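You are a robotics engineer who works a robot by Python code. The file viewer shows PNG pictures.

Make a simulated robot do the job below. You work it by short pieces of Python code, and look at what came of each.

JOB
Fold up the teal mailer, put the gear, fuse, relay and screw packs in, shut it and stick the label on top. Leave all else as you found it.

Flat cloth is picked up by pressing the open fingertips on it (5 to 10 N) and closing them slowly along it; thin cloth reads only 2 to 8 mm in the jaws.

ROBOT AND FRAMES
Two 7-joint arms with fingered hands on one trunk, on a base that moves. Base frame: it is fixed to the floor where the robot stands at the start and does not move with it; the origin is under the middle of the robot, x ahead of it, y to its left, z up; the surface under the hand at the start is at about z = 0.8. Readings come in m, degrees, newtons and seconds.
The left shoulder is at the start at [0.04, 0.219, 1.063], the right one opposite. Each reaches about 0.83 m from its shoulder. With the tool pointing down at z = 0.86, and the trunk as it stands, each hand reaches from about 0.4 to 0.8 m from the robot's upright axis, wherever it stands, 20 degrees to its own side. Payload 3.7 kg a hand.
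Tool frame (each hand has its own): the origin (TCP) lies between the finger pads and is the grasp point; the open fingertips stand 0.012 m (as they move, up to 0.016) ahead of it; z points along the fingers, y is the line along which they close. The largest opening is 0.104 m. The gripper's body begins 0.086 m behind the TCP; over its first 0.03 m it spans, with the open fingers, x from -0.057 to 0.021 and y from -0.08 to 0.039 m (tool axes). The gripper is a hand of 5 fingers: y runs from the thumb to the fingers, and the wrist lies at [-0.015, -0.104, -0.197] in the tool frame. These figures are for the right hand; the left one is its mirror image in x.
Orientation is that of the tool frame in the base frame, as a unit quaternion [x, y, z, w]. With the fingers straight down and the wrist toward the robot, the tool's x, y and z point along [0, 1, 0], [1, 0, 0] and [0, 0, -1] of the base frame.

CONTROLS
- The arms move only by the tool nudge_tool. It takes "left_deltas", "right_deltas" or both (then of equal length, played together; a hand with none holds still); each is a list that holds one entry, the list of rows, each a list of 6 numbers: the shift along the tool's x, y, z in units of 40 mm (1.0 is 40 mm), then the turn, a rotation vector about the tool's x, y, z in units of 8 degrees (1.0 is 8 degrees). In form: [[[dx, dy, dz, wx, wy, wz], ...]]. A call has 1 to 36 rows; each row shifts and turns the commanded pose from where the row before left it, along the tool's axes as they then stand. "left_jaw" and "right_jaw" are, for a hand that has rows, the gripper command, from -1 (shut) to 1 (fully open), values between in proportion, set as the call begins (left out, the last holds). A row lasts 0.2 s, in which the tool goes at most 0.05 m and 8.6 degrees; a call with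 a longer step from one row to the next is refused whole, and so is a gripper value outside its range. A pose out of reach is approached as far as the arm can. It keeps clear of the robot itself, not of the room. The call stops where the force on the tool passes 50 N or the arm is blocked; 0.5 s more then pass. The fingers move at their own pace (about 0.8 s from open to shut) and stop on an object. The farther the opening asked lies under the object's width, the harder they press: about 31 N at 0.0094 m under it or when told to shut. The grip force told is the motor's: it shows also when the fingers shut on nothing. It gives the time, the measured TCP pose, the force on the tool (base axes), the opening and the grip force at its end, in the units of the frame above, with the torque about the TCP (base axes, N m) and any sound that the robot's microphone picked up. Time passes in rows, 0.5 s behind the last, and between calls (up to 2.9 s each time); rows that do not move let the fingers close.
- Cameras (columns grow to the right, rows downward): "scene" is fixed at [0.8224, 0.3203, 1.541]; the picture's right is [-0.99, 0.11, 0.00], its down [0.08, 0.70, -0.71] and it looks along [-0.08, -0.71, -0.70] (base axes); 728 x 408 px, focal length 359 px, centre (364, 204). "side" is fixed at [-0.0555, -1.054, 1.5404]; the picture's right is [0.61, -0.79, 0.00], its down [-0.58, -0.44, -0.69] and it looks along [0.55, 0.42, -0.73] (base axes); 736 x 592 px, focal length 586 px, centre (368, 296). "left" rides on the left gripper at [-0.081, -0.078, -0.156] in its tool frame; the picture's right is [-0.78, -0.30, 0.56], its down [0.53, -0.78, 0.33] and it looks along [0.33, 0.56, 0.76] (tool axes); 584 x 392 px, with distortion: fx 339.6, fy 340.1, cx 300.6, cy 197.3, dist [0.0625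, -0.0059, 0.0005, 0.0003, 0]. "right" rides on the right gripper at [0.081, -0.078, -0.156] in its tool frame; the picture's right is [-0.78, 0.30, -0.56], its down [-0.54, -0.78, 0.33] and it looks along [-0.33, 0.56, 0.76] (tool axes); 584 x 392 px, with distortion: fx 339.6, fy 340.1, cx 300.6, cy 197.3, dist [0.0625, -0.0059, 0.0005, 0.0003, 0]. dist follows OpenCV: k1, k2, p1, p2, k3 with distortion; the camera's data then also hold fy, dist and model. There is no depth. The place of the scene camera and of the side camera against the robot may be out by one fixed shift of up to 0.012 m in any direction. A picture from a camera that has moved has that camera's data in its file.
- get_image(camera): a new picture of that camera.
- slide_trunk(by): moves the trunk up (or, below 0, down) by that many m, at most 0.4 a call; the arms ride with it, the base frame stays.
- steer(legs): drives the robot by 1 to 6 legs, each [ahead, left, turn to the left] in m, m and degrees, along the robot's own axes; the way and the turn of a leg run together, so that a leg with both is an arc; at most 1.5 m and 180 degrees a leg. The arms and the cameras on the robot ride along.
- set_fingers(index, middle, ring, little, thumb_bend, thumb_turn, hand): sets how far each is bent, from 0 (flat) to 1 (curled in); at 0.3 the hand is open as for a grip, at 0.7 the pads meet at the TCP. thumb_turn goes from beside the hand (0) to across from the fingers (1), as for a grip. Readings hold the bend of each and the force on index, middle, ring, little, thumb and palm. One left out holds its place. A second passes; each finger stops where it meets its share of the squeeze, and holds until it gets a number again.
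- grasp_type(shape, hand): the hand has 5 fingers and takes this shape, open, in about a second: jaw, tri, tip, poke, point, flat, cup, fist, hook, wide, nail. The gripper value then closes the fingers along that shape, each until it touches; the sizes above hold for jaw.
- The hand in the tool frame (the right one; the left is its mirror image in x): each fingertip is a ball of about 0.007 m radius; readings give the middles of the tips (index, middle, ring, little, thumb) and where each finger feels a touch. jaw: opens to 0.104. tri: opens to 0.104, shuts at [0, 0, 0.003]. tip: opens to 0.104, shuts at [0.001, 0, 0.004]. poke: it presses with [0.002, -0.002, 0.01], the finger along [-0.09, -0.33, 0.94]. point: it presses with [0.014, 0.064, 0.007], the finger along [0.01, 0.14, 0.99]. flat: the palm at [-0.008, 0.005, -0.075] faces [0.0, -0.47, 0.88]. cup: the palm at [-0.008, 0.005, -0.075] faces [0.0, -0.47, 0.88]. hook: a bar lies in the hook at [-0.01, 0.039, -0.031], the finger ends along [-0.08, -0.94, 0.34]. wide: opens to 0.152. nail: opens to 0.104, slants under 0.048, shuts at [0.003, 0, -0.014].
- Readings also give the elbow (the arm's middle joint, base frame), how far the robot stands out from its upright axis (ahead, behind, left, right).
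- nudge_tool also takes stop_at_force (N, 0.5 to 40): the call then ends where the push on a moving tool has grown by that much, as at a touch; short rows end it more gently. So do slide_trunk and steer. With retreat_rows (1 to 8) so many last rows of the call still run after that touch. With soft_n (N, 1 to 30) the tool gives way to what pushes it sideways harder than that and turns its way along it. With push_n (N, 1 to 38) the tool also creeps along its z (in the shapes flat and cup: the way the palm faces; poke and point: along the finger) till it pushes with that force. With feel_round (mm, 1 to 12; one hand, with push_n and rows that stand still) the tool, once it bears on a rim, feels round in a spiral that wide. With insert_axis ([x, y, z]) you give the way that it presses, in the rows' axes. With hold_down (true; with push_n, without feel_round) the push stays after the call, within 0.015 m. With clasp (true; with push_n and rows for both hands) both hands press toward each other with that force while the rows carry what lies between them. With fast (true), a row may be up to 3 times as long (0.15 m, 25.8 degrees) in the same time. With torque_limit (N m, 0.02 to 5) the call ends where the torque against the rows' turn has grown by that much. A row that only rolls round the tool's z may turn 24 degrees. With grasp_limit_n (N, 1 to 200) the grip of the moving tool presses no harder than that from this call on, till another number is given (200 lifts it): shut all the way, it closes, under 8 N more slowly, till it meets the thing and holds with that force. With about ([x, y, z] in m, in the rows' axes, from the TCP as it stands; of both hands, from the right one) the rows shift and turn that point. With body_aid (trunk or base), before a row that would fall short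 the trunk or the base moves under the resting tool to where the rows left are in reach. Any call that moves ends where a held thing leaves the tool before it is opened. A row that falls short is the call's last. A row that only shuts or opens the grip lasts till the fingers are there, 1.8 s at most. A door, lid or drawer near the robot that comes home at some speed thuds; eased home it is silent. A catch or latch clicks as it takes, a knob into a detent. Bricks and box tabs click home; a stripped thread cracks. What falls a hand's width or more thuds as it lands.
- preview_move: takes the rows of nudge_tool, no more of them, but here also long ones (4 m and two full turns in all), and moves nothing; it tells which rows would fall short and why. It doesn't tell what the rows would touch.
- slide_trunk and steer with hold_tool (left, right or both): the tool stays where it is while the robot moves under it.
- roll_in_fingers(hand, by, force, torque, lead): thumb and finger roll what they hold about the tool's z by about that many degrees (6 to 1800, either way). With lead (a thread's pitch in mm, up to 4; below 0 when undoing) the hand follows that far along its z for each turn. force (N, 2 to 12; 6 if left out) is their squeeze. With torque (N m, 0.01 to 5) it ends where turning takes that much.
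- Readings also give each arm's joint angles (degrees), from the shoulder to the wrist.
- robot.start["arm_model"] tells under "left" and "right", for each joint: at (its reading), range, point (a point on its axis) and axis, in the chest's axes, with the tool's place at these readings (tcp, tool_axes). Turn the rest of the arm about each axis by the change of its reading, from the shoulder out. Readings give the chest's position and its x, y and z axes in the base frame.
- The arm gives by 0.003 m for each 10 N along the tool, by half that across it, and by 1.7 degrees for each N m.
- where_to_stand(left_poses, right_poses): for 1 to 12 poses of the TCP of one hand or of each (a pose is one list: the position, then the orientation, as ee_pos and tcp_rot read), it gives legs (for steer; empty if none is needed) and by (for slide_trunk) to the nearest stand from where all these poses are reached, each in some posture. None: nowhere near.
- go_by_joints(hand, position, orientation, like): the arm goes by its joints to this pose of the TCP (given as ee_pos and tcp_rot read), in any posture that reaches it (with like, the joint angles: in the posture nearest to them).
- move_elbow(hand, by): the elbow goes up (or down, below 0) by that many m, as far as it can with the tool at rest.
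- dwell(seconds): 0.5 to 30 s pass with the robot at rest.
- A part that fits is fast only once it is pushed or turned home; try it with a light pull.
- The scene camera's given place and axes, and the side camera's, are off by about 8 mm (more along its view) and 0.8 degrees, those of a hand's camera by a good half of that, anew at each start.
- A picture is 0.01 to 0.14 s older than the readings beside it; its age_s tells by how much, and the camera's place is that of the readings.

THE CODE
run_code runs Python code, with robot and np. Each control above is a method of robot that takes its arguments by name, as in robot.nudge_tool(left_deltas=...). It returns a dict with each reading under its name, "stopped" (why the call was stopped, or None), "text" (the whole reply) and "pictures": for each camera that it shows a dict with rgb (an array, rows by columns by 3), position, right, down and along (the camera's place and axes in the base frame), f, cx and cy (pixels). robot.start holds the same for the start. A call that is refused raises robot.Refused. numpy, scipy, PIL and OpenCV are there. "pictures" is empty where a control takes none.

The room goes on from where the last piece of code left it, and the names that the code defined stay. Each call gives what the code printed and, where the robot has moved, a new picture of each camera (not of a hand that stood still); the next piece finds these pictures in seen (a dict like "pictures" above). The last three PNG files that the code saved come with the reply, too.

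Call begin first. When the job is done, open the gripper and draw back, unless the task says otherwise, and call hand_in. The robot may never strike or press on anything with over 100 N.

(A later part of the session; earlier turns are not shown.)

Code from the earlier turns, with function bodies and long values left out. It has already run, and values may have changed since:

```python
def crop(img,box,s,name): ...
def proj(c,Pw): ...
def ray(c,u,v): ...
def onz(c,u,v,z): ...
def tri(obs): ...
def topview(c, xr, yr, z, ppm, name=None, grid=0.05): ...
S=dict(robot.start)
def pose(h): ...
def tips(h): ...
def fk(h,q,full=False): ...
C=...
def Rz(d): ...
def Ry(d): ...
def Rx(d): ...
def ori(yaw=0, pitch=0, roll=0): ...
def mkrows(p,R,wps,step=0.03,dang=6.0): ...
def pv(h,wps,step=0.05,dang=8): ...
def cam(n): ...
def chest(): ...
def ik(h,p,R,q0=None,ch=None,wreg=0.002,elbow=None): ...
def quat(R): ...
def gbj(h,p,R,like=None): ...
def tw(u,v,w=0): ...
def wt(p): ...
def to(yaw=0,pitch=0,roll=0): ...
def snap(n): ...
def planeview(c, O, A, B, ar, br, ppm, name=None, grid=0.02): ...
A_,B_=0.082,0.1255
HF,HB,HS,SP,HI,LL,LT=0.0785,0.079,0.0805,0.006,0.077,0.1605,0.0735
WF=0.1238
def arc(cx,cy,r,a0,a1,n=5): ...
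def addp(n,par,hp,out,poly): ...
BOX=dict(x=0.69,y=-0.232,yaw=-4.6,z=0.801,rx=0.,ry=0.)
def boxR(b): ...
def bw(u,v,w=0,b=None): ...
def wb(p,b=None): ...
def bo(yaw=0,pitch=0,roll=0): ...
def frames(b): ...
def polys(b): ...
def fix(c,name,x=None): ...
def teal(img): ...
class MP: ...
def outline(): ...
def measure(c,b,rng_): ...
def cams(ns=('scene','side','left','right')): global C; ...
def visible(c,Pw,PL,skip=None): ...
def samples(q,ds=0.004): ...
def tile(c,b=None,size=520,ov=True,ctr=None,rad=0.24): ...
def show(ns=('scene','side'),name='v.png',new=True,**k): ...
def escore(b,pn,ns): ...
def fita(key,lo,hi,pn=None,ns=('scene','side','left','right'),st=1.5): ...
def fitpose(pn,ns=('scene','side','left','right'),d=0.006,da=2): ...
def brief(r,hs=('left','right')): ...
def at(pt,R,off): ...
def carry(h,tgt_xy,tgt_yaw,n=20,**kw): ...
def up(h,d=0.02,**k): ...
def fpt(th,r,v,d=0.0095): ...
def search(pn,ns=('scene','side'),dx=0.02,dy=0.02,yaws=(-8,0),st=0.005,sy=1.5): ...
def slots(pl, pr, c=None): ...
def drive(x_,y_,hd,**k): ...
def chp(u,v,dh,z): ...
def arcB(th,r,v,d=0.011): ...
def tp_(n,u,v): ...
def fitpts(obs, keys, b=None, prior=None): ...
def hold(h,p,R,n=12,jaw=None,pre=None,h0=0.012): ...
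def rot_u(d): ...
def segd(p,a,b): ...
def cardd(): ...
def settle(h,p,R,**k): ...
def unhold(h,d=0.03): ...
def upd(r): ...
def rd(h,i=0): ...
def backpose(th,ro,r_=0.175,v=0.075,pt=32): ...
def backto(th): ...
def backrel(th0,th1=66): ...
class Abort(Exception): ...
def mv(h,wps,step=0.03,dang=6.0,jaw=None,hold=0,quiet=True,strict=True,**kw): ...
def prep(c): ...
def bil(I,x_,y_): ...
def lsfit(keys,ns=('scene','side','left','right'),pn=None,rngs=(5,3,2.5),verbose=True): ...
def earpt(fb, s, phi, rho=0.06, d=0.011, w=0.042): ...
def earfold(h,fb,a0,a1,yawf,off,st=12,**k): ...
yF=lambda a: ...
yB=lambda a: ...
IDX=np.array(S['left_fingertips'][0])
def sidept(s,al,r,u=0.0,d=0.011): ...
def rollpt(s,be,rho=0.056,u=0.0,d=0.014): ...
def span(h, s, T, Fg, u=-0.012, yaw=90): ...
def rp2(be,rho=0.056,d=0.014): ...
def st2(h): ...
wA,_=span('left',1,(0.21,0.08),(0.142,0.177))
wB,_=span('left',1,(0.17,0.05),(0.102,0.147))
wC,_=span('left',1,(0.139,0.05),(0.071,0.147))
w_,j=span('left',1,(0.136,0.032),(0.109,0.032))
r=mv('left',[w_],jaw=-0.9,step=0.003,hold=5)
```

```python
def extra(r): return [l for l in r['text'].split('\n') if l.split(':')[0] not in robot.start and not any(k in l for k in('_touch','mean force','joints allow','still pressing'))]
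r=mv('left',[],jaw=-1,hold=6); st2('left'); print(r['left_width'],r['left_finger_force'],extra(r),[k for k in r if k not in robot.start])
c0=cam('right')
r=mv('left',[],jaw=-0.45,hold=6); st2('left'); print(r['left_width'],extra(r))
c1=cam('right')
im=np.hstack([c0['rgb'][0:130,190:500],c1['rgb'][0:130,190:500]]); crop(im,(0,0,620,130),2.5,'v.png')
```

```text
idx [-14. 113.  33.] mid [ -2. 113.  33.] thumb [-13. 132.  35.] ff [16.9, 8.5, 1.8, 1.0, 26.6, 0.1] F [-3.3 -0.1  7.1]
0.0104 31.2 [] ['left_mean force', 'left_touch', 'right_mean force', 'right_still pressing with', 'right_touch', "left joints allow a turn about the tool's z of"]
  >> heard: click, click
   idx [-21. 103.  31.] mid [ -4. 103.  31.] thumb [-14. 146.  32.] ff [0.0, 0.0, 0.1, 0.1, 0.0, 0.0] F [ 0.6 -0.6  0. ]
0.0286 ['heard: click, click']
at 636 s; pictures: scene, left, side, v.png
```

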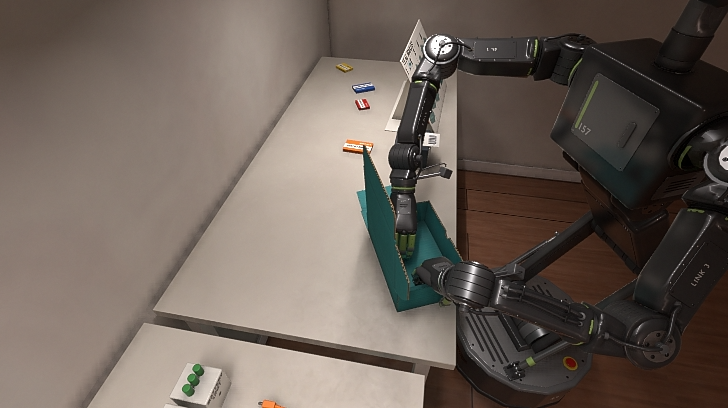

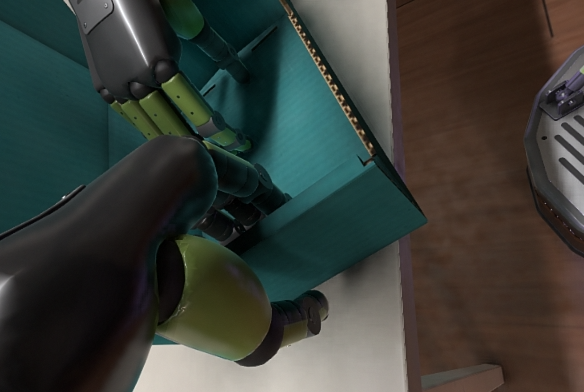

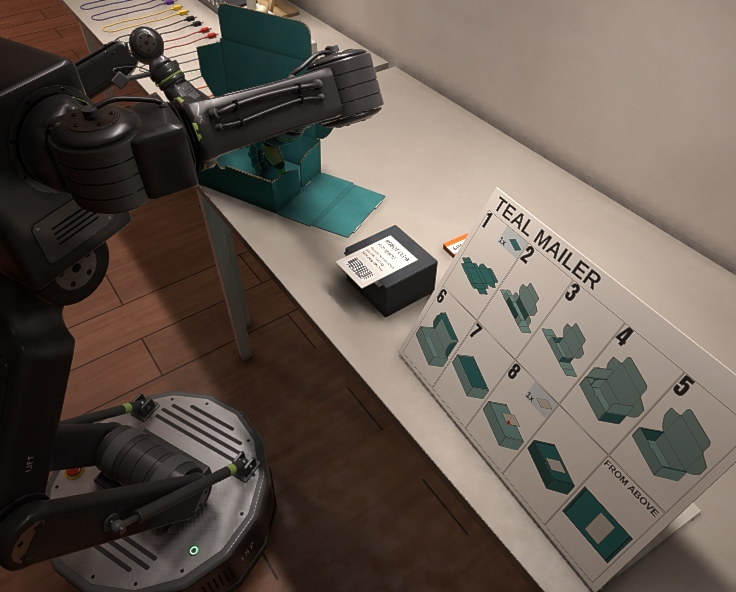

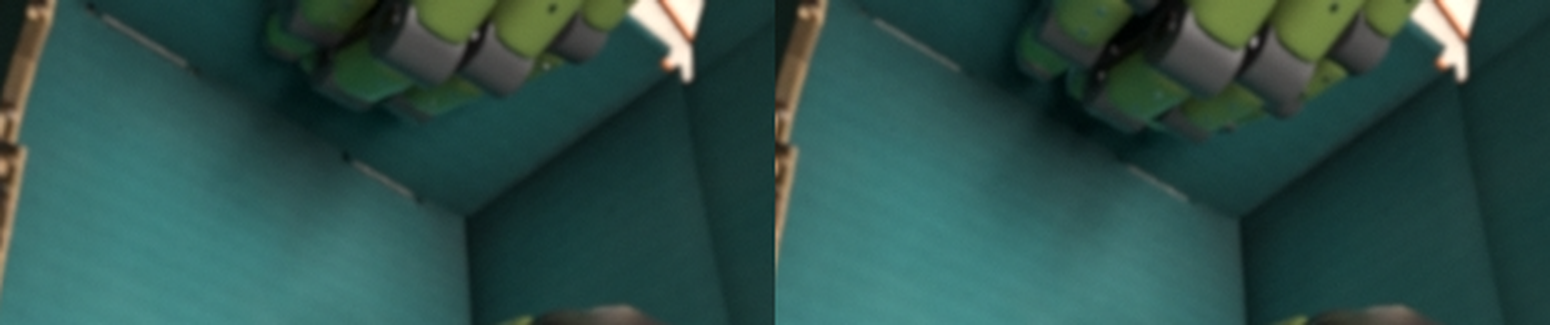

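```python
BOX.update(SL=90,spL=90,IL=90,eFL=90,eBL=90)
unhold('right',0.11)
mv('right',[(bw(-0.03,-0.12,0.17),bo(55)),(bw(-0.03,-0.28,0.19),bo(35))])
w_,j=span('left',1,(0.136,0.055),(0.109,0.055),u=0.0); mv('left',[w_],step=0.01)
r=mv('left',[],jaw=-1,hold=5,grasp_limit_n=14); st2('left')
p,R=pose('left'); d=Rz(BOX['yaw'])@np.array([0.052,0.05,0.0]); mv('left',[(p+d,R)],step=0.005,hold=2); st2('left')
BOX['x']+=d[0];BOX['y']+=d[1]
r=mv('left',[],jaw=-0.3,hold=4,grasp_limit_n=200); print(extra(r))
p,R=pose('left'); mv('left',[(p+[0,0,0.09],R),(bw(-0.10,0.17,0.19),bo(-35))])
cams(); show(new=False,size=500)
```

```text
idx [ -7. 114.  53.] mid [ 10. 114.  54.] thumb [ -1. 133.  53.] ff [7.5, 1.9, 2.3, 0.6, 12.5, 0.0] F [-0.2 -0.2  0.3]
   idx [ 43. 166.  54.] mid [ 61. 166.  55.] thumb [ 50. 186.  54.] ff [8.5, 2.1, 2.1, 0.6, 13.2, 0.0] F [ 0.2  0.3 -0.1]
[]
at 656 s; pictures: scene, right, left, side, v.png
```

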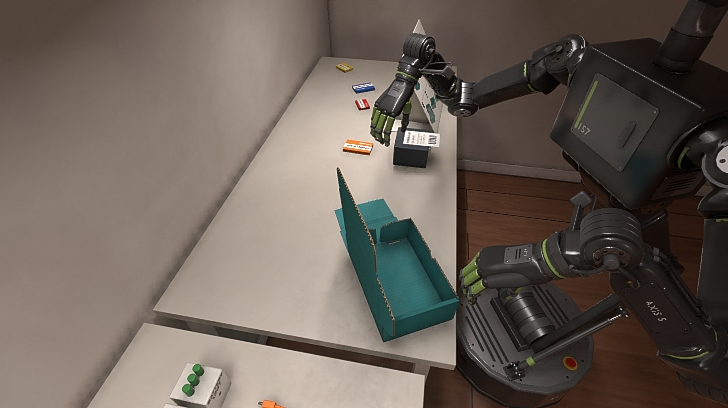

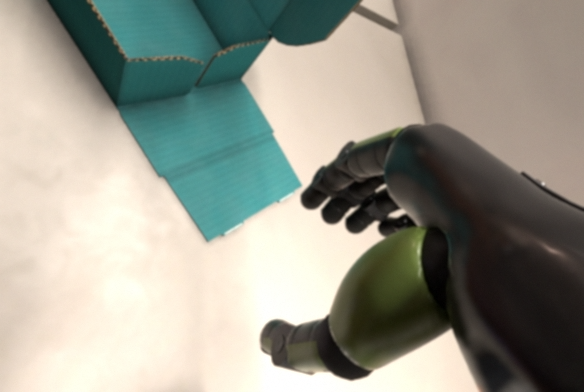

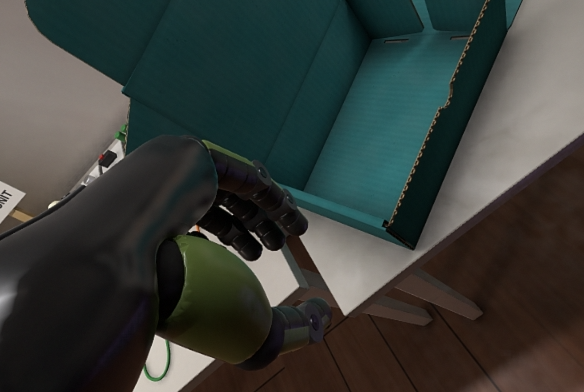

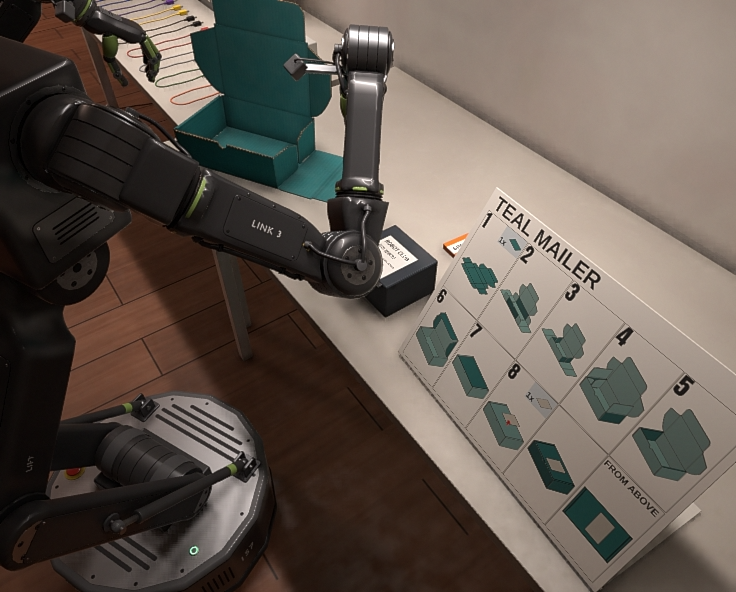

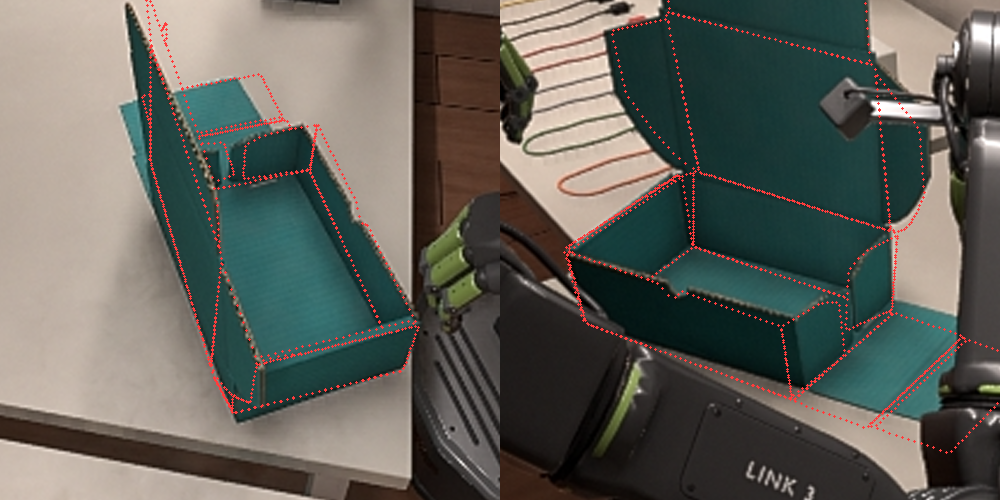

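```python
print(S['right_elbow'],S['right_joint angles'],cardd())
r=upd(robot.move_elbow(hand='right',by=0.15)); print(S['right_elbow'],S['right_joint angles'],cardd(),extra(r))
cams()
ob=[(*tp_('scene',238,422),'base',(A_,B_)),(*tp_('scene',406,367),'base',(-A_,B_)),(*tp_('scene',120,106),'IR',(0.0765,-0.289)),(*tp_('scene',238,81),'IR',(-0.0765,-0.289))]
BOX.update(fitpts(ob,['x','y','yaw']))
K2=['x','y','yaw','F','B','lid','tuck','fL','fR','eFR','eBR']
lsfit(K2,rngs=(6,4,3,2.5)); print(wt(bw(0,0,0))); show(('scene','side','left','right'),new=False,size=380)
```

```text
[0.3859, -0.6654, 0.9861] [34.4, 40.2, -3.7, 112.2, -118.0, 100.3, 173.0] 0.166
[0.3859, -0.6654, 0.9861] [34.4, 40.2, -3.7, 112.3, -117.9, 100.3, 173.0] 0.166 ['right hand out of reach, approached as far as the arm can: row 1']
  res [ 0.7  0.5 -0.9  0.2  0.2  0.1  0.  -1.3] {'x': 0.6835, 'y': -0.1418, 'yaw': 11.9938}
  lsfit {'x': 0.6855, 'y': -0.1417, 'yaw': 11.8, 'F': 87.6, 'B': 79.0, 'lid': 11.4, 'tuck': -4.6, 'fL': 5.2, 'fR': 22.9, 'eFR': 84.5, 'eBR': 90.3} n [914, 899, 614, 359] rms 0.62
[ 0.1426 -0.1687  0.    ]
at 656 s; pictures: scene, side, v.png
```

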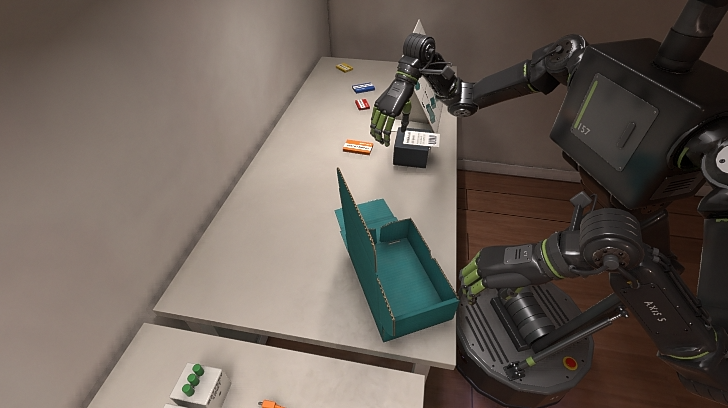

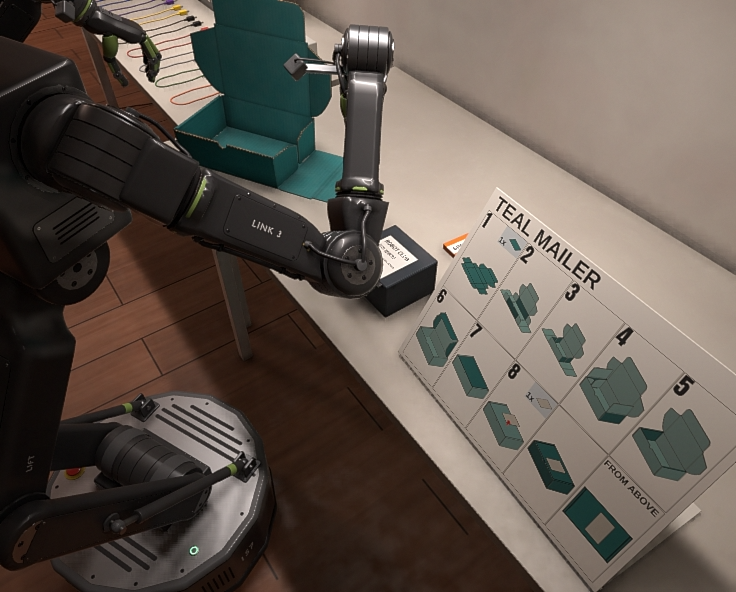

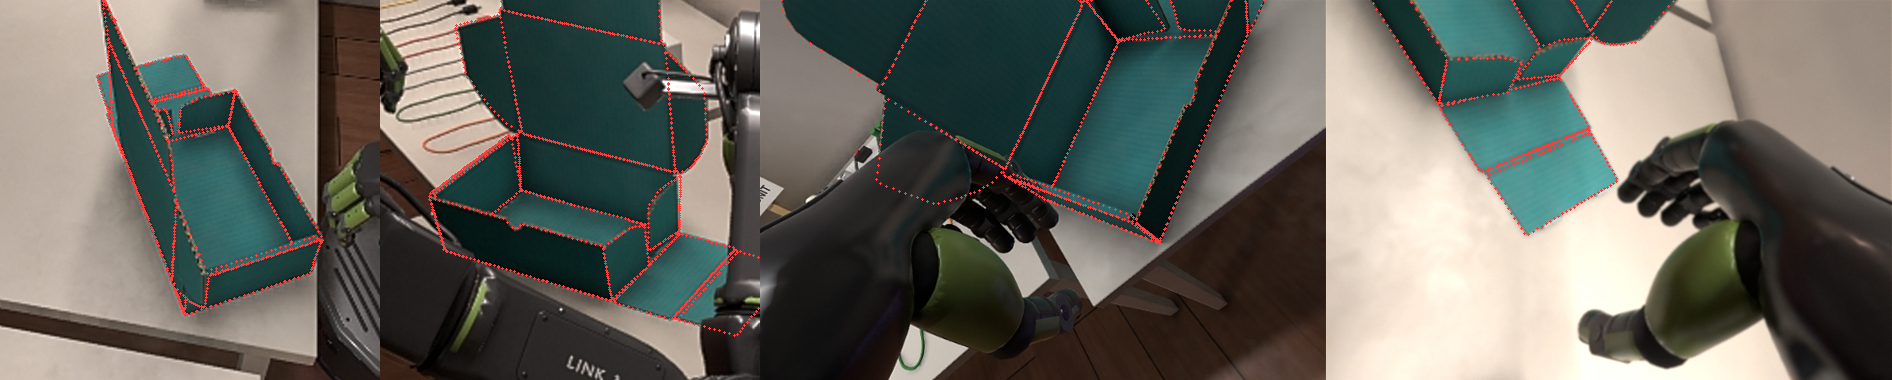

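```python
def unflip(h,like=None):
    p,R=pose(h); q0=np.array(S[h+'_joint angles'])
    q,e,a,el=ik(h,p,R,[85,68,-65,110,100,-70,0] if like is None else like,elbow=0.02,wreg=0.0005); print('  target',np.round(q),np.round(el,2)); return gbj(h,p,R,q)
upd(robot.slide_trunk(by=0.04))
mv('right',[(bw(-0.10,-0.33,0.33),bo(50))],quiet=False); print(S['right_elbow'],cardd())
unflip('right'); print(S['right_elbow'],cardd())
mv('right',[(bw(-0.10,-0.27,0.30),bo(35))])
tp=bw(-0.48,-0.02,0); drive(tp[0],tp[1],BOX['yaw']+2,hold_tool='both'); upd(robot.slide_trunk(by=-0.05,hold_tool='both')); brief(S); print(S['right_elbow'],cardd(),S['chest position'])
print('printer',np.round(wb([[0.6187,-0.6017,0.873],[0.587,-0.7105,0.873],[0.478,-0.581,0.873]]),3),'orange',wb([0.729,-0.70,0.81]))
```

```text
R box mm [-100.1 -330.5  330. ] F [ 0.8 -0.3  0.4] w 0.0629 ff [0.0, 0.1, 0.0, 0.0, 0.1, 0.0] q [ 60  47 -18  96 -96 104 160]
   err mm [-0.1 -0.5 -0. ] deg 0.4
[0.4369, -0.6776, 1.1166] 0.188
  target [ 95.  66. -75.  95. 109. -74. -23.] [ 0.39 -0.74  1.23]
   R box mm [ -99.5 -331.3  328.8] F [-0.1  0.5 -1. ] w 0.0629 ff [0.0, 0.0, 0.0, 0.1, 0.1, 0.1] q [ 89  65 -69  96 107 -76 -22]
[0.3904, -0.7395, 1.2237] 0.256
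robot [0.22, -0.2584, 13.5] None
   L box mm [-94.5 174.4 228.8] F [ 0.4  0.  -0.1] w 0.0352 ff [0.0, 0.0, 0.0, 0.0, 0.1, 0.0] q [  42   42  -16  131   71 -103   15]
   R box mm [-100.3 -271.8  301.4] F [ 0.3 -0.3  0.2] w 0.0629 ff [0.0, 0.0, 0.0, 0.1, 0.0, 0.0] q [ 93  81 -64 128  98 -76  17]
[0.4473, -0.7497, 1.185] 0.187 [0.2201, -0.2609, 1.1704]
printer [[-0.159 -0.437  0.073]
 [-0.212 -0.537  0.073]
 [-0.293 -0.388  0.073]] orange [-0.0713 -0.5554  0.01  ]
at 671 s; pictures: scene, right, left, side
```

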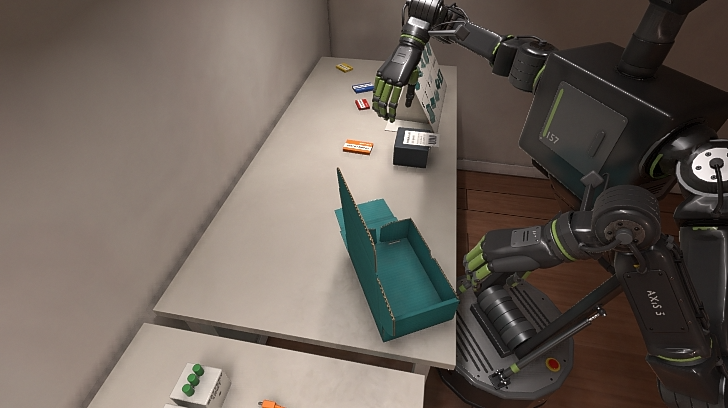

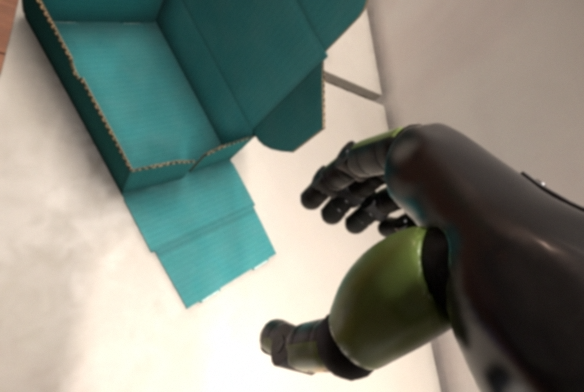

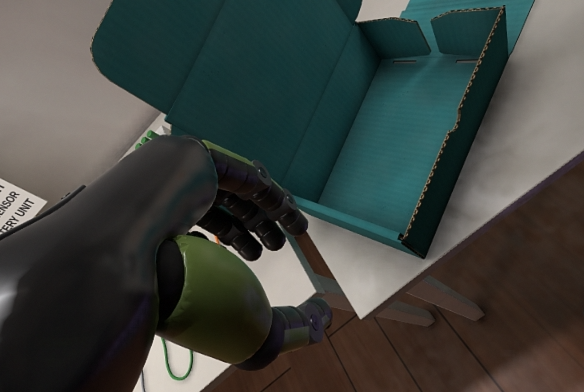

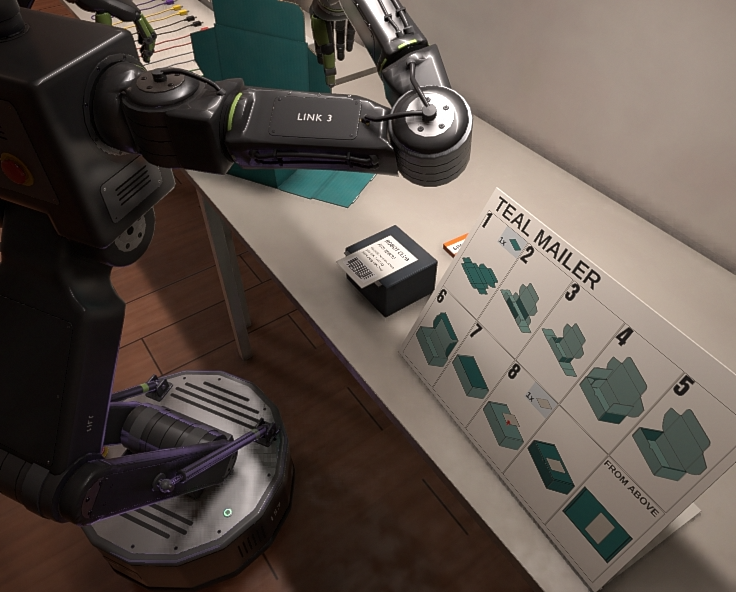

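```python
cams(); lsfit(K2)
upd(robot.grasp_type(shape='point',hand='right')); upd(robot.dwell(seconds=0.6)); IDR=np.array(S['right_fingertips'][0])
RR=bo(75,22)
w=[at(bw(-0.04,-0.32,0.16),bo(65,10),IDR),at(bw(-0.05,-0.322,0.04),RR,IDR),at(bw(-0.05,-0.318,0.012),RR,IDR)]
pv('right',w); mv('right',w[:2]); print(S['right_elbow'],cardd(),S['right_joint angles']); mv('right',w[2:],step=0.005,stop_at_force=3); rd('right',0)
mv('left',[(bw(-0.085,0.05,0.14),bo(-15,5)),(bw(-0.085,-0.05,0.11),bo(0,3))],jaw=-0.3)
mv('left',[(bw(-0.084,-0.05,0.056),bo(0,3))],step=0.01)
mv('left',[],jaw=-1,hold=5,grasp_limit_n=20); st2('left'); PL0=pose('left')
mv('left',[(bw(-0.056,-0.05,0.110),bo(0,-12))],step=0.005,dang=2,hold=2); st2('left')
show(('scene','right'),ov=False,size=440)
```

```text
lsfit {'x': 0.6859, 'y': -0.1416, 'yaw': 11.7, 'F': 87.7, 'B': 79.1, 'lid': 11.5, 'tuck': -5.1, 'fL': 4.7, 'fR': 21.7, 'eFR': 85.6, 'eBR': 91.0} n [900, 368, 738, 652] rms 0.56
every row is in reach
right fingertips at the last pose, as now bent (base frame): [[0.701, -0.461, 0.812], [0.72, -0.549, 0.839], [0.735, -0.554, 0.842], [0.747, -0.557, 0.847], [0.695, -0.501, 0.825]]
[0.4643, -0.733, 1.1084] 0.137 [51.3, 73.5, -80.2, 73.3, 155.6, -62.3, -109.5]
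    r tip [ -51.9 -317.5   12.2] F [ 0.41 -0.49  0.1 ] ff [0.0, 0.1, 0.0, 0.0, 0.0, 0.1] 
   idx [-79. -63.  52.] mid [-79. -38.  53.] thumb [-91. -54.  53.] ff [17.3, 3.3, 2.1, 0.4, 23.1, 0.0] F [0.  0.2 0.2]
   idx [-49. -56. 104.] mid [-50. -38. 105.] thumb [-62. -49. 107.] ff [13.0, 4.1, 2.0, 0.7, 19.1, 0.0] F [ 0.1  0.4 -0.5]
at 689 s; pictures: scene, right, left, side, v.png
```

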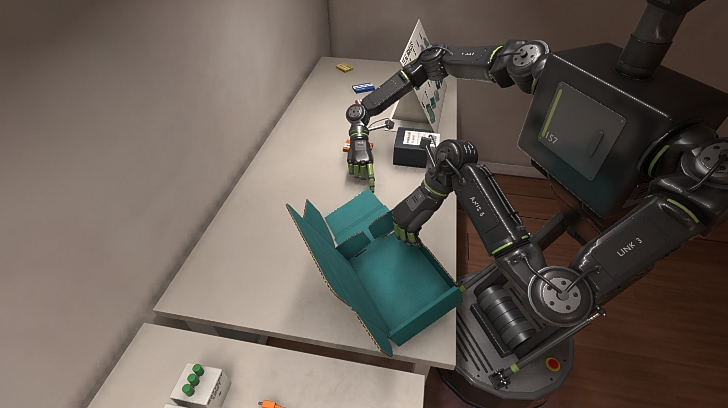

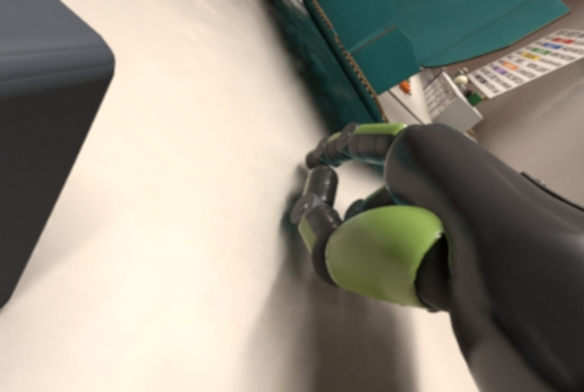

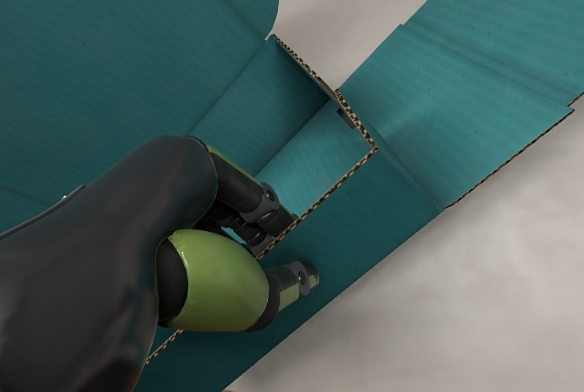

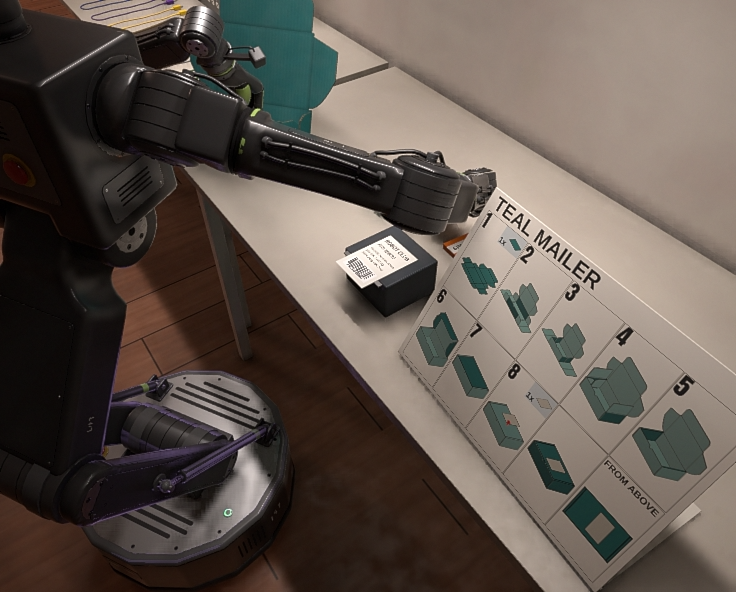

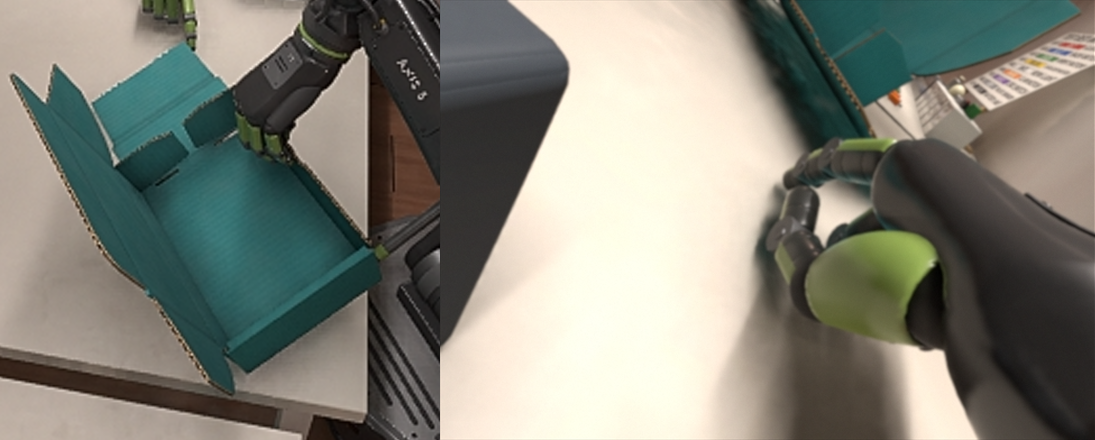

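```python
B0=dict(BOX)
ob=[(*tp_('scene',246,371),'base',(A_,B_)),(*tp_('scene',92,103),'IR',(0.0765,-0.289)),(*tp_('scene',186,43),'IR',(-0.0765,-0.289)),(C['left'],444,209,'base',(-A_,-B_)),(C['left'],375,150,'F',(-A_-HF,-WF)),(C['left'],574,110,'SR',(-0.083,-0.206)),(*tp_('scene',382,249),'SL',(-0.083,0.206))]
bt=fitpts(ob,['x','y','z','yaw','rx','ry','SR'],dict(BOX,z=0.83,ry=18))
print(np.round(wb(polys(bt)['IR'])*1000))
```

```text
res [ 2.   0.6 -0.3  0.7 -0.2  0.2 -2.3 -0.4  0.7  0.6  1.2 -0.4 -1.8  0.2] {'x': 0.6799, 'y': -0.1326, 'z': 0.8355, 'yaw': 21.0368, 'rx': -0.7802, 'ry': 18.8847, 'SR': -3.3466}
[[ 103. -187.    8.]
 [ 113. -264.    5.]
 [ -30. -287.   55.]
 [ -44. -211.   59.]]
at 689 s; pictures: none, as the robot has not moved
```

```python
p,R=pose('left'); mv('left',[(p,Rz(-13)@R)],dang=1.5,hold=3); st2('left')
cams(); BOX.update(bt); 
# guess: rotate about pinch
pp=pose('left')[0]; c0=np.array([bt['x'],bt['y'],0])-[pp[0],pp[1],0]
best=None
for da in np.arange(-16,1,2.):
    c1=Rz(da)@c0; b=dict(bt,x=pp[0]+c1[0],y=pp[1]+c1[1],yaw=bt['yaw']+da); s=escore(b,['base','IR','SR','F','SL','lid','tuck'],('scene','left'))
    if best is None or s>best[0]: best=(s,b,da)
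print(best[0],best[2]); BOX.update(best[1]); lsfit(['x','y','z','yaw','rx','ry','SR','F','B','lid'],rngs=(6,4,3)); bt=dict(BOX); show(('scene','left'),new=False,size=440)
print(np.round(wb(polys(bt)['IR'],B0)*1000))
```

```text
idx [-51. -59. 105.] mid [-49. -42. 107.] thumb [-62. -51. 109.] ff [13.3, 4.0, 1.8, 0.1, 18.7, 0.0] F [-0.1 -0.1 -0.4]
492.96207731418906 -12.0
  lsfit {'x': 0.6925, 'y': -0.1438, 'z': 0.8325, 'yaw': 9.3, 'rx': -0.2, 'ry': 20.8, 'SR': -0.2, 'F': 88.9, 'B': 83.3, 'lid': 4.5} n [883, 215, 331, 347] rms 0.92
[[  71. -218.    5.]
 [  65. -295.    6.]
 [ -77. -289.   60.]
 [ -77. -212.   61.]]
at 691 s; pictures: scene, left, side, v.png
```

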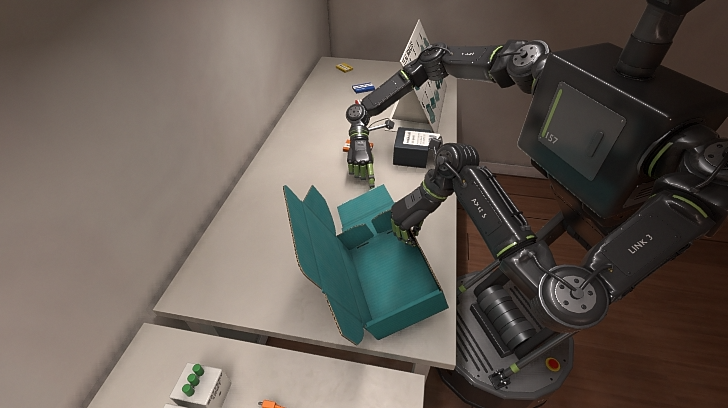

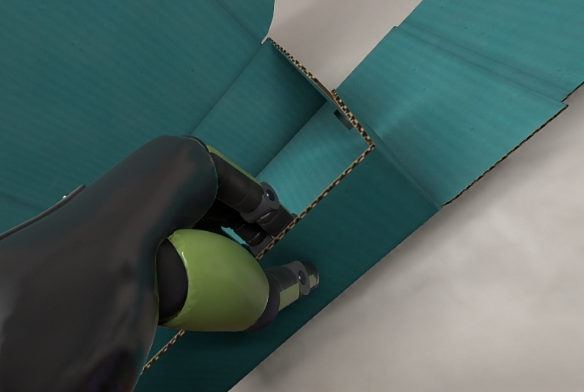

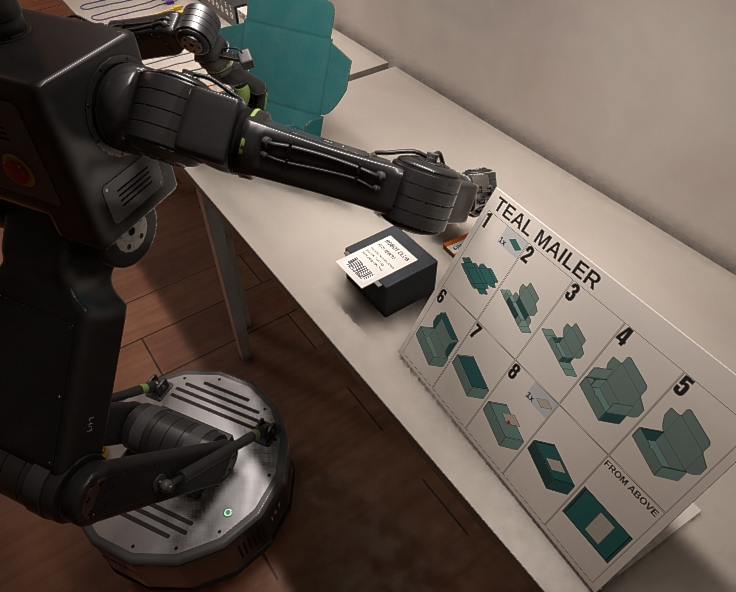

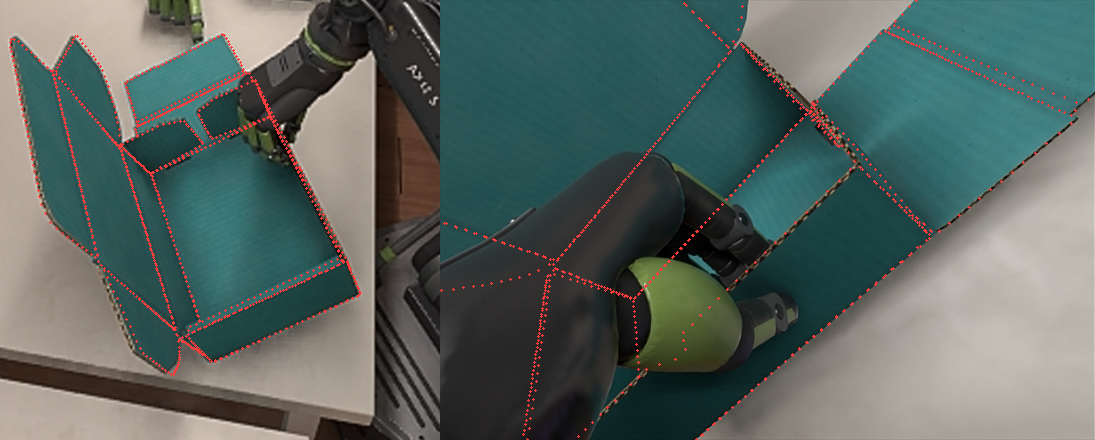

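```python
BOX.update(B0)
mv('right',[at(bw(-0.04,-0.272,0.012),RR,IDR),at(bw(-0.04,-0.270,0.02),bo(75,27),IDR)],step=0.006,hold=1); rd('right',0)
p,R=pose('left'); Rn=Rz(-13)@PL0[1]
mv('left',[(PL0[0]+[0,0,0.004],Rn)],step=0.005,dang=2)
mv('left',[(PL0[0]+[0,0,-0.01],Rn)],step=0.002,stop_at_force=3.5); st2('left'); rd('right',0)
BOX.update(x=bt['x']-0.006,y=bt['y']-0.001,yaw=bt['yaw'],SR=8,B=81,lid=8); cams(); lsfit(['x','y','yaw','SR','F','B','lid','rx'],rngs=(8,5,3)); show(('scene','left'),new=False,size=440)
```

```text
r tip [ -39.6 -269.3   19.1] F [0.22 0.06 0.2 ] ff [0.2, 0.0, 0.0, 0.0, 0.0, 0.0]  [[0.012, 0.0607, -0.0438], -, -, -, -]
   idx [-78. -54.  51.] mid [-76. -40.  52.] thumb [-89. -48.  51.] ff [13.8, 3.4, 0.6, 0.1, 18.3, 0.0] F [-0.1  1.1  1.2]
    r tip [ -38.8 -269.1   18.9] F [ 1.58 -0.74 -1.2 ] ff [0.9, 0.0, 0.0, 0.0, 0.0, 0.0]  [[0.0147, 0.0639, -0.0313], -, -, -, -]
  lsfit {'x': 0.6888, 'y': -0.1406, 'yaw': 9.7, 'SR': 12.9, 'F': 87.0, 'B': 80.9, 'lid': 8.4, 'rx': -0.4} n [987, 384, 434, 476] rms 0.88
at 699 s; pictures: scene, right, left, side, v.png
```

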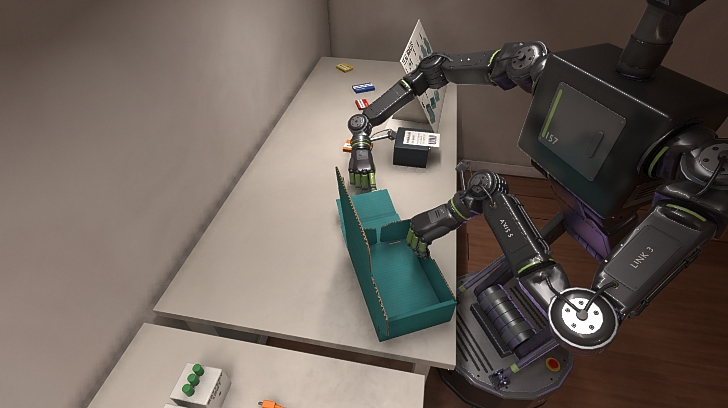

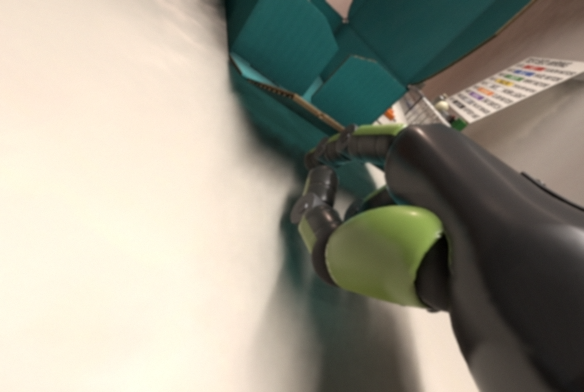

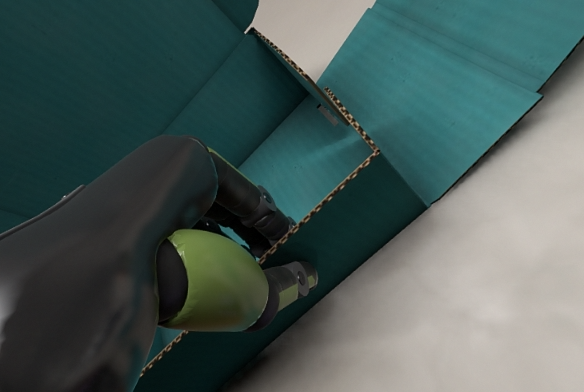

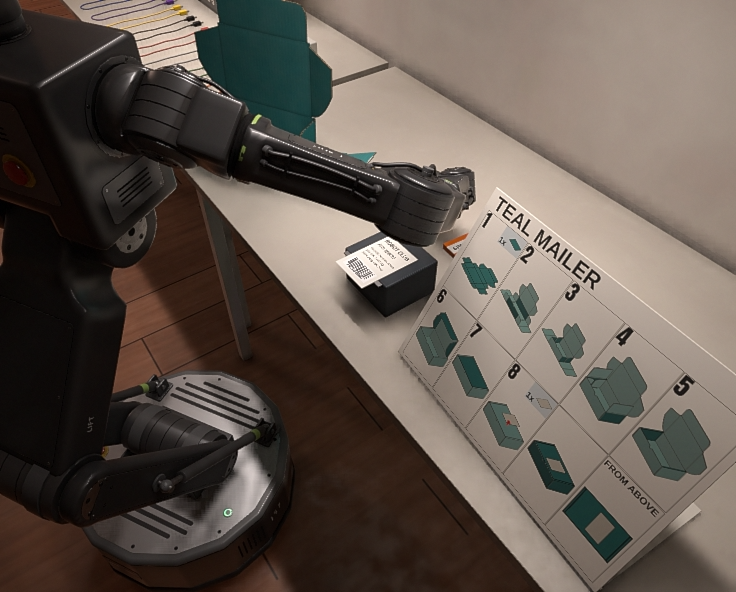

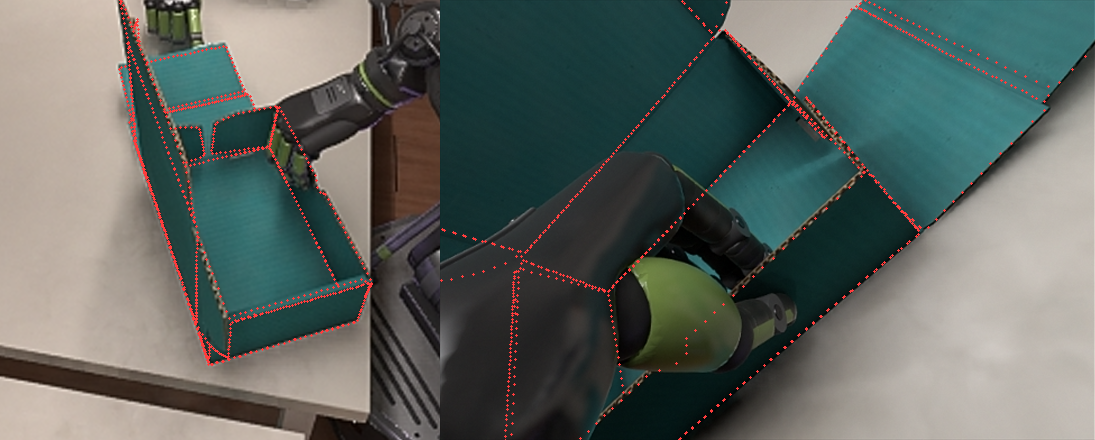

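```python
BOX['rx']=0
for al,u,yw,pt in((22,-0.035,75,33),(36,-0.025,76,34),(50,-0.015,78,31)):
    mv('right',[at(sidept(-1,al,0.143,u),bo(yw,pt),IDR)],step=0.008,hold=2); rd('right',0); print(cardd(),S['right_joint angles'])
mv('right',[at(sidept(-1,35,0.143,-0.02),bo(77,33),IDR),at(sidept(-1,20,0.143,-0.025),bo(76,33),IDR)],step=0.01,hold=1); rd('right',0)
mv('left',[],jaw=-0.3,hold=4,grasp_limit_n=200)
p,R=pose('left'); mv('left',[(p+[0,0,0.07],R),(bw(-0.04,0.03,0.135),bo(-45))])
mv('left',[(bw(0.0,0.045,0.115),bo(-68))],jaw=0.2)
hold('left',bw(0.0,0.045,0.015),bo(-68),n=18); print(np.round(wb(tips('left'))*1000))
BOX['SR']=30; cams(); lsfit(['x','y','yaw','SR','IR','F','B','lid','fR','eFR','eBR'],rngs=(6,4,3)); show(('scene','left','right'),new=False,size=400)
```

```text
r tip [ -33.6 -264.2   42.8] F [ 0.34 -0.27 -0.7 ] ff [1.0, 0.1, 0.0, 0.0, 0.0, 0.1]  [[0.0145, 0.0637, -0.0263], -, -, -, -]
0.122 [29.0, 67.5, -54.7, 77.1, 155.6, -59.2, -109.6]
    r tip [ -23.4 -245.3   77.1] F [-0.33 -0.38 -0.76] ff [1.0, 0.0, 0.0, 0.0, 0.1, 0.0]  [[0.0149, 0.0684, -0.0174], -, -, -, -]
0.123 [26.2, 66.0, -45.0, 80.4, 148.9, -59.8, -101.4]
    r tip [ -15.4 -226.3  103.9] F [-0.33 -0.78 -0.11] ff [1.0, 0.0, 0.0, 0.0, 0.0, 0.0]  [[0.0193, 0.0694, -0.0031], -, -, -, -]
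0.118 [33.1, 65.7, -46.7, 84.0, 142.4, -59.8, -92.0]
    r tip [ -25.3 -265.2   40.3] F [-0.16  0.23  0.1 ] ff [0.2, 0.0, 0.0, 0.1, 0.0, 0.1] 
  >> left_still pressing with: 18
  >> left_touch: [[-0.0098, 0.0396, 0.0123], [0.008, 0.0369, 0.0116], -, -, [-0.0039, -0.0446, 0.0121]]
  >> right_touch: [[0.0145, 0.0647, -0.0288], -, -, -, -]
   L box mm [ 3.3 43.2 15.3] F [-1.   0.7 15.9] w 0.0644 ff [3.8, 8.1, 0.1, 0.0, 7.5, 0.0] q [ 60  33 -76  89  80 -51 -24]
[[ 12.   6.  11.]
 [ 28.  11.  12.]
 [ 44.  17.  16.]
 [ 58.  20.  27.]
 [-12.  80.  12.]]
  lsfit {'x': 0.6871, 'y': -0.1418, 'yaw': 9.3, 'SR': 22.2, 'IR': 5.0, 'F': 88.9, 'B': 80.3, 'lid': 9.1, 'fR': 21.7, 'eFR': 85.7, 'eBR': 90.1} n [758, 447, 280, 488] rms 0.92
at 716 s; pictures: scene, right, left, side, v.png
```

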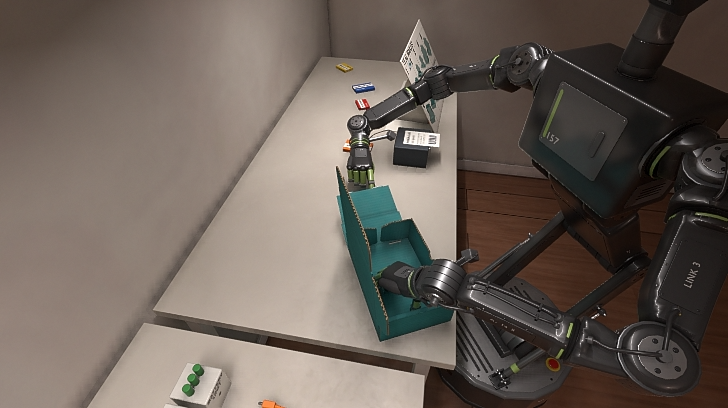

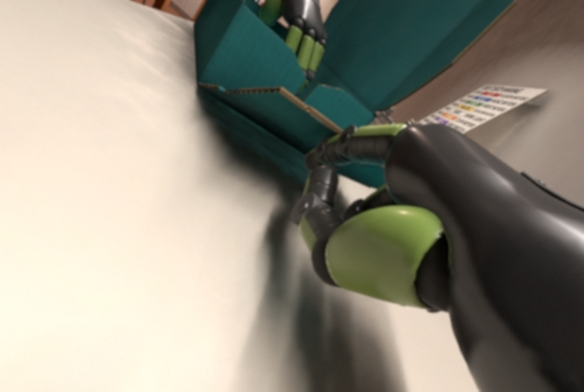

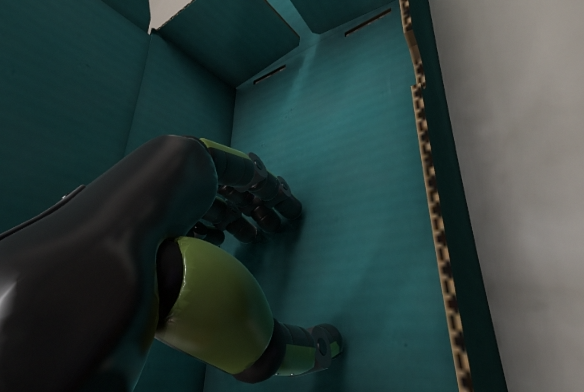

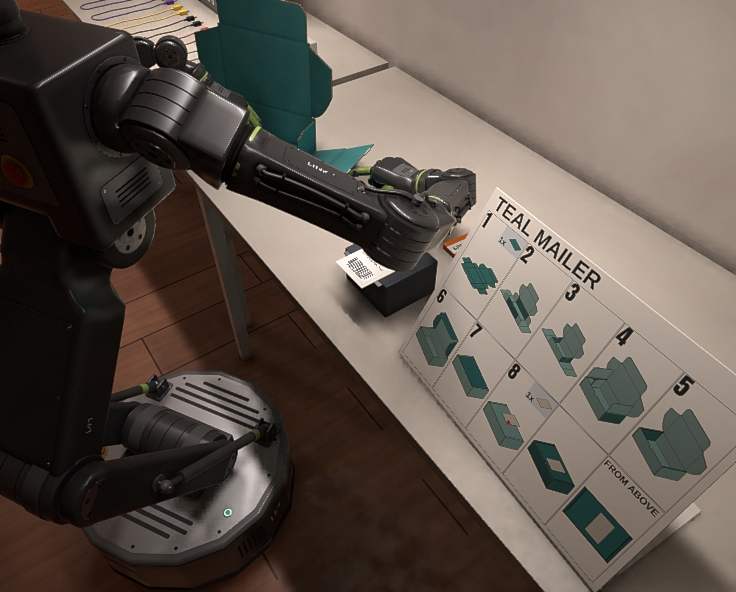

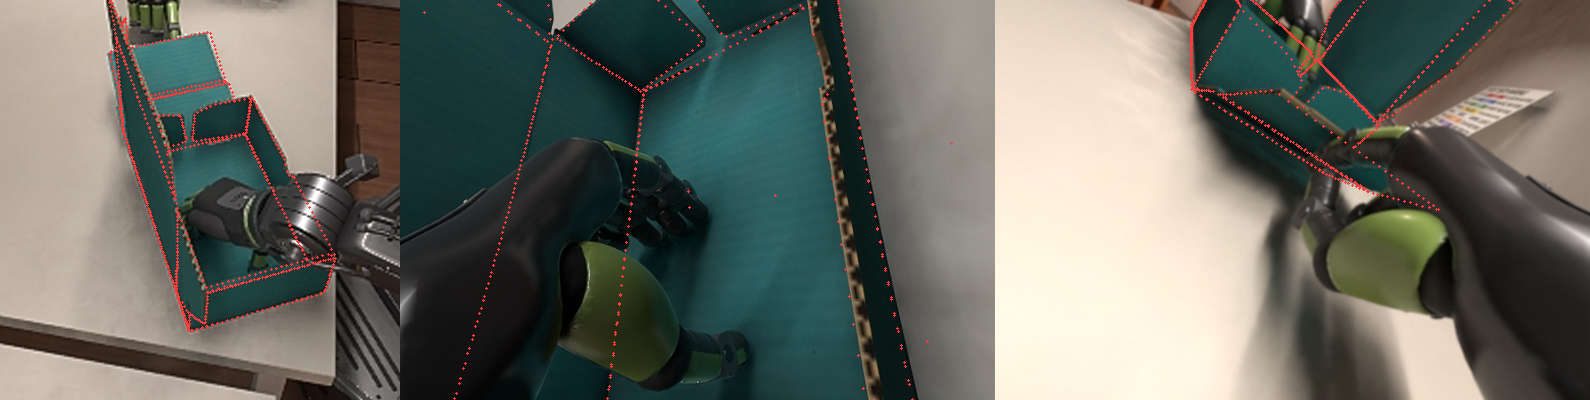

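```python
mv('right',[at(bw(-0.025,-0.31,0.04),bo(74,28),IDR),at(bw(-0.02,-0.30,0.12),bo(65,22),IDR)],step=0.012); print(cardd())
tp=bw(-0.485,0.035,0); drive(tp[0],tp[1],BOX['yaw']-1,hold_tool='both'); print(cardd(),S['left_finger forces'])
RR=bo(45,22)
mv('right',[at(bw(0.04,-0.172,0.16),RR,IDR)]); print(cardd(),S['right_joint angles'])
for u in(0.075,0.09,0.10,0.11):
    mv('right',[at(bw(u,-0.172,0.16),RR,IDR)],step=0.004,hold=3); rd('right',0)
cams(); BOX.update(fR=-5,lid=-2); lsfit(['x','y','yaw','SR','IR','F','B','lid','fR'],rngs=(8,5,3)); show(('scene','right'),new=False,size=400)
mv('right',[at(bw(0.04,-0.172,0.16),RR,IDR)],step=0.006,hold=2)
cams(); BOX.update(fR=10,lid=6); lsfit(['x','y','yaw','SR','IR','F','B','lid','fR'],rngs=(8,5,3)); print(np.round(wb(polys(BOX)['fR'])*1000))
```

```text
0.178
robot [0.2019, -0.1876, 8.3] None
0.203 [0.9, 6.5, 0.0, 0.1, 8.9, 0.1]
0.198 [41.7, 70.9, -48.7, 106.6, 99.5, -33.4, -28.8]
    r tip [  74.3 -168.7  159.9] F [-0.05 -0.04  0.14] ff [0.2, 0.0, 0.0, 0.0, 0.0, 0.0] 
    r tip [  88.6 -174.4  158.2] F [-0.99  0.45  0.05] ff [1.2, 0.0, 0.1, 0.0, 0.1, 0.0]  [[0.01, 0.0686, 0.0065], -, -, -, -]
    r tip [  97.8 -171.   160.7] F [-1.19 -0.39 -0.42] ff [1.3, 0.0, 0.0, 0.0, 0.1, 0.0]  [[0.0098, 0.0687, 0.005], -, -, -, -]
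    r tip [ 111.9 -172.9  158.3] F [-1.67  0.02  0.27] ff [1.4, 0.0, 0.0, 0.1, 0.0, 0.0]  [[0.0104, 0.0693, 0.0049], -, -, -, -]
  lsfit {'x': 0.6862, 'y': -0.1423, 'yaw': 10.0, 'SR': 19.7, 'IR': -0.6, 'F': 89.8, 'B': 83.8, 'lid': -4.5, 'fR': -16.3} n [880, 306, 256, 179] rms 0.92
  lsfit {'x': 0.6872, 'y': -0.1414, 'yaw': 9.3, 'SR': 21.3, 'IR': -2.1, 'F': 88.5, 'B': 79.9, 'lid': 6.7, 'fR': -3.1} n [816, 354, 246, 292] rms 0.96
[[  96. -116.   81.]
 [  97. -127.   84.]
 [  98. -141.   92.]
 [ 100. -155.  106.]
 [ 101. -170.  125.]
 [ 104. -185.  147.]
 [ 107. -185.  209.]
 [ 105. -116.  233.]]
at 734 s; pictures: scene, right, left, side, v.png
```

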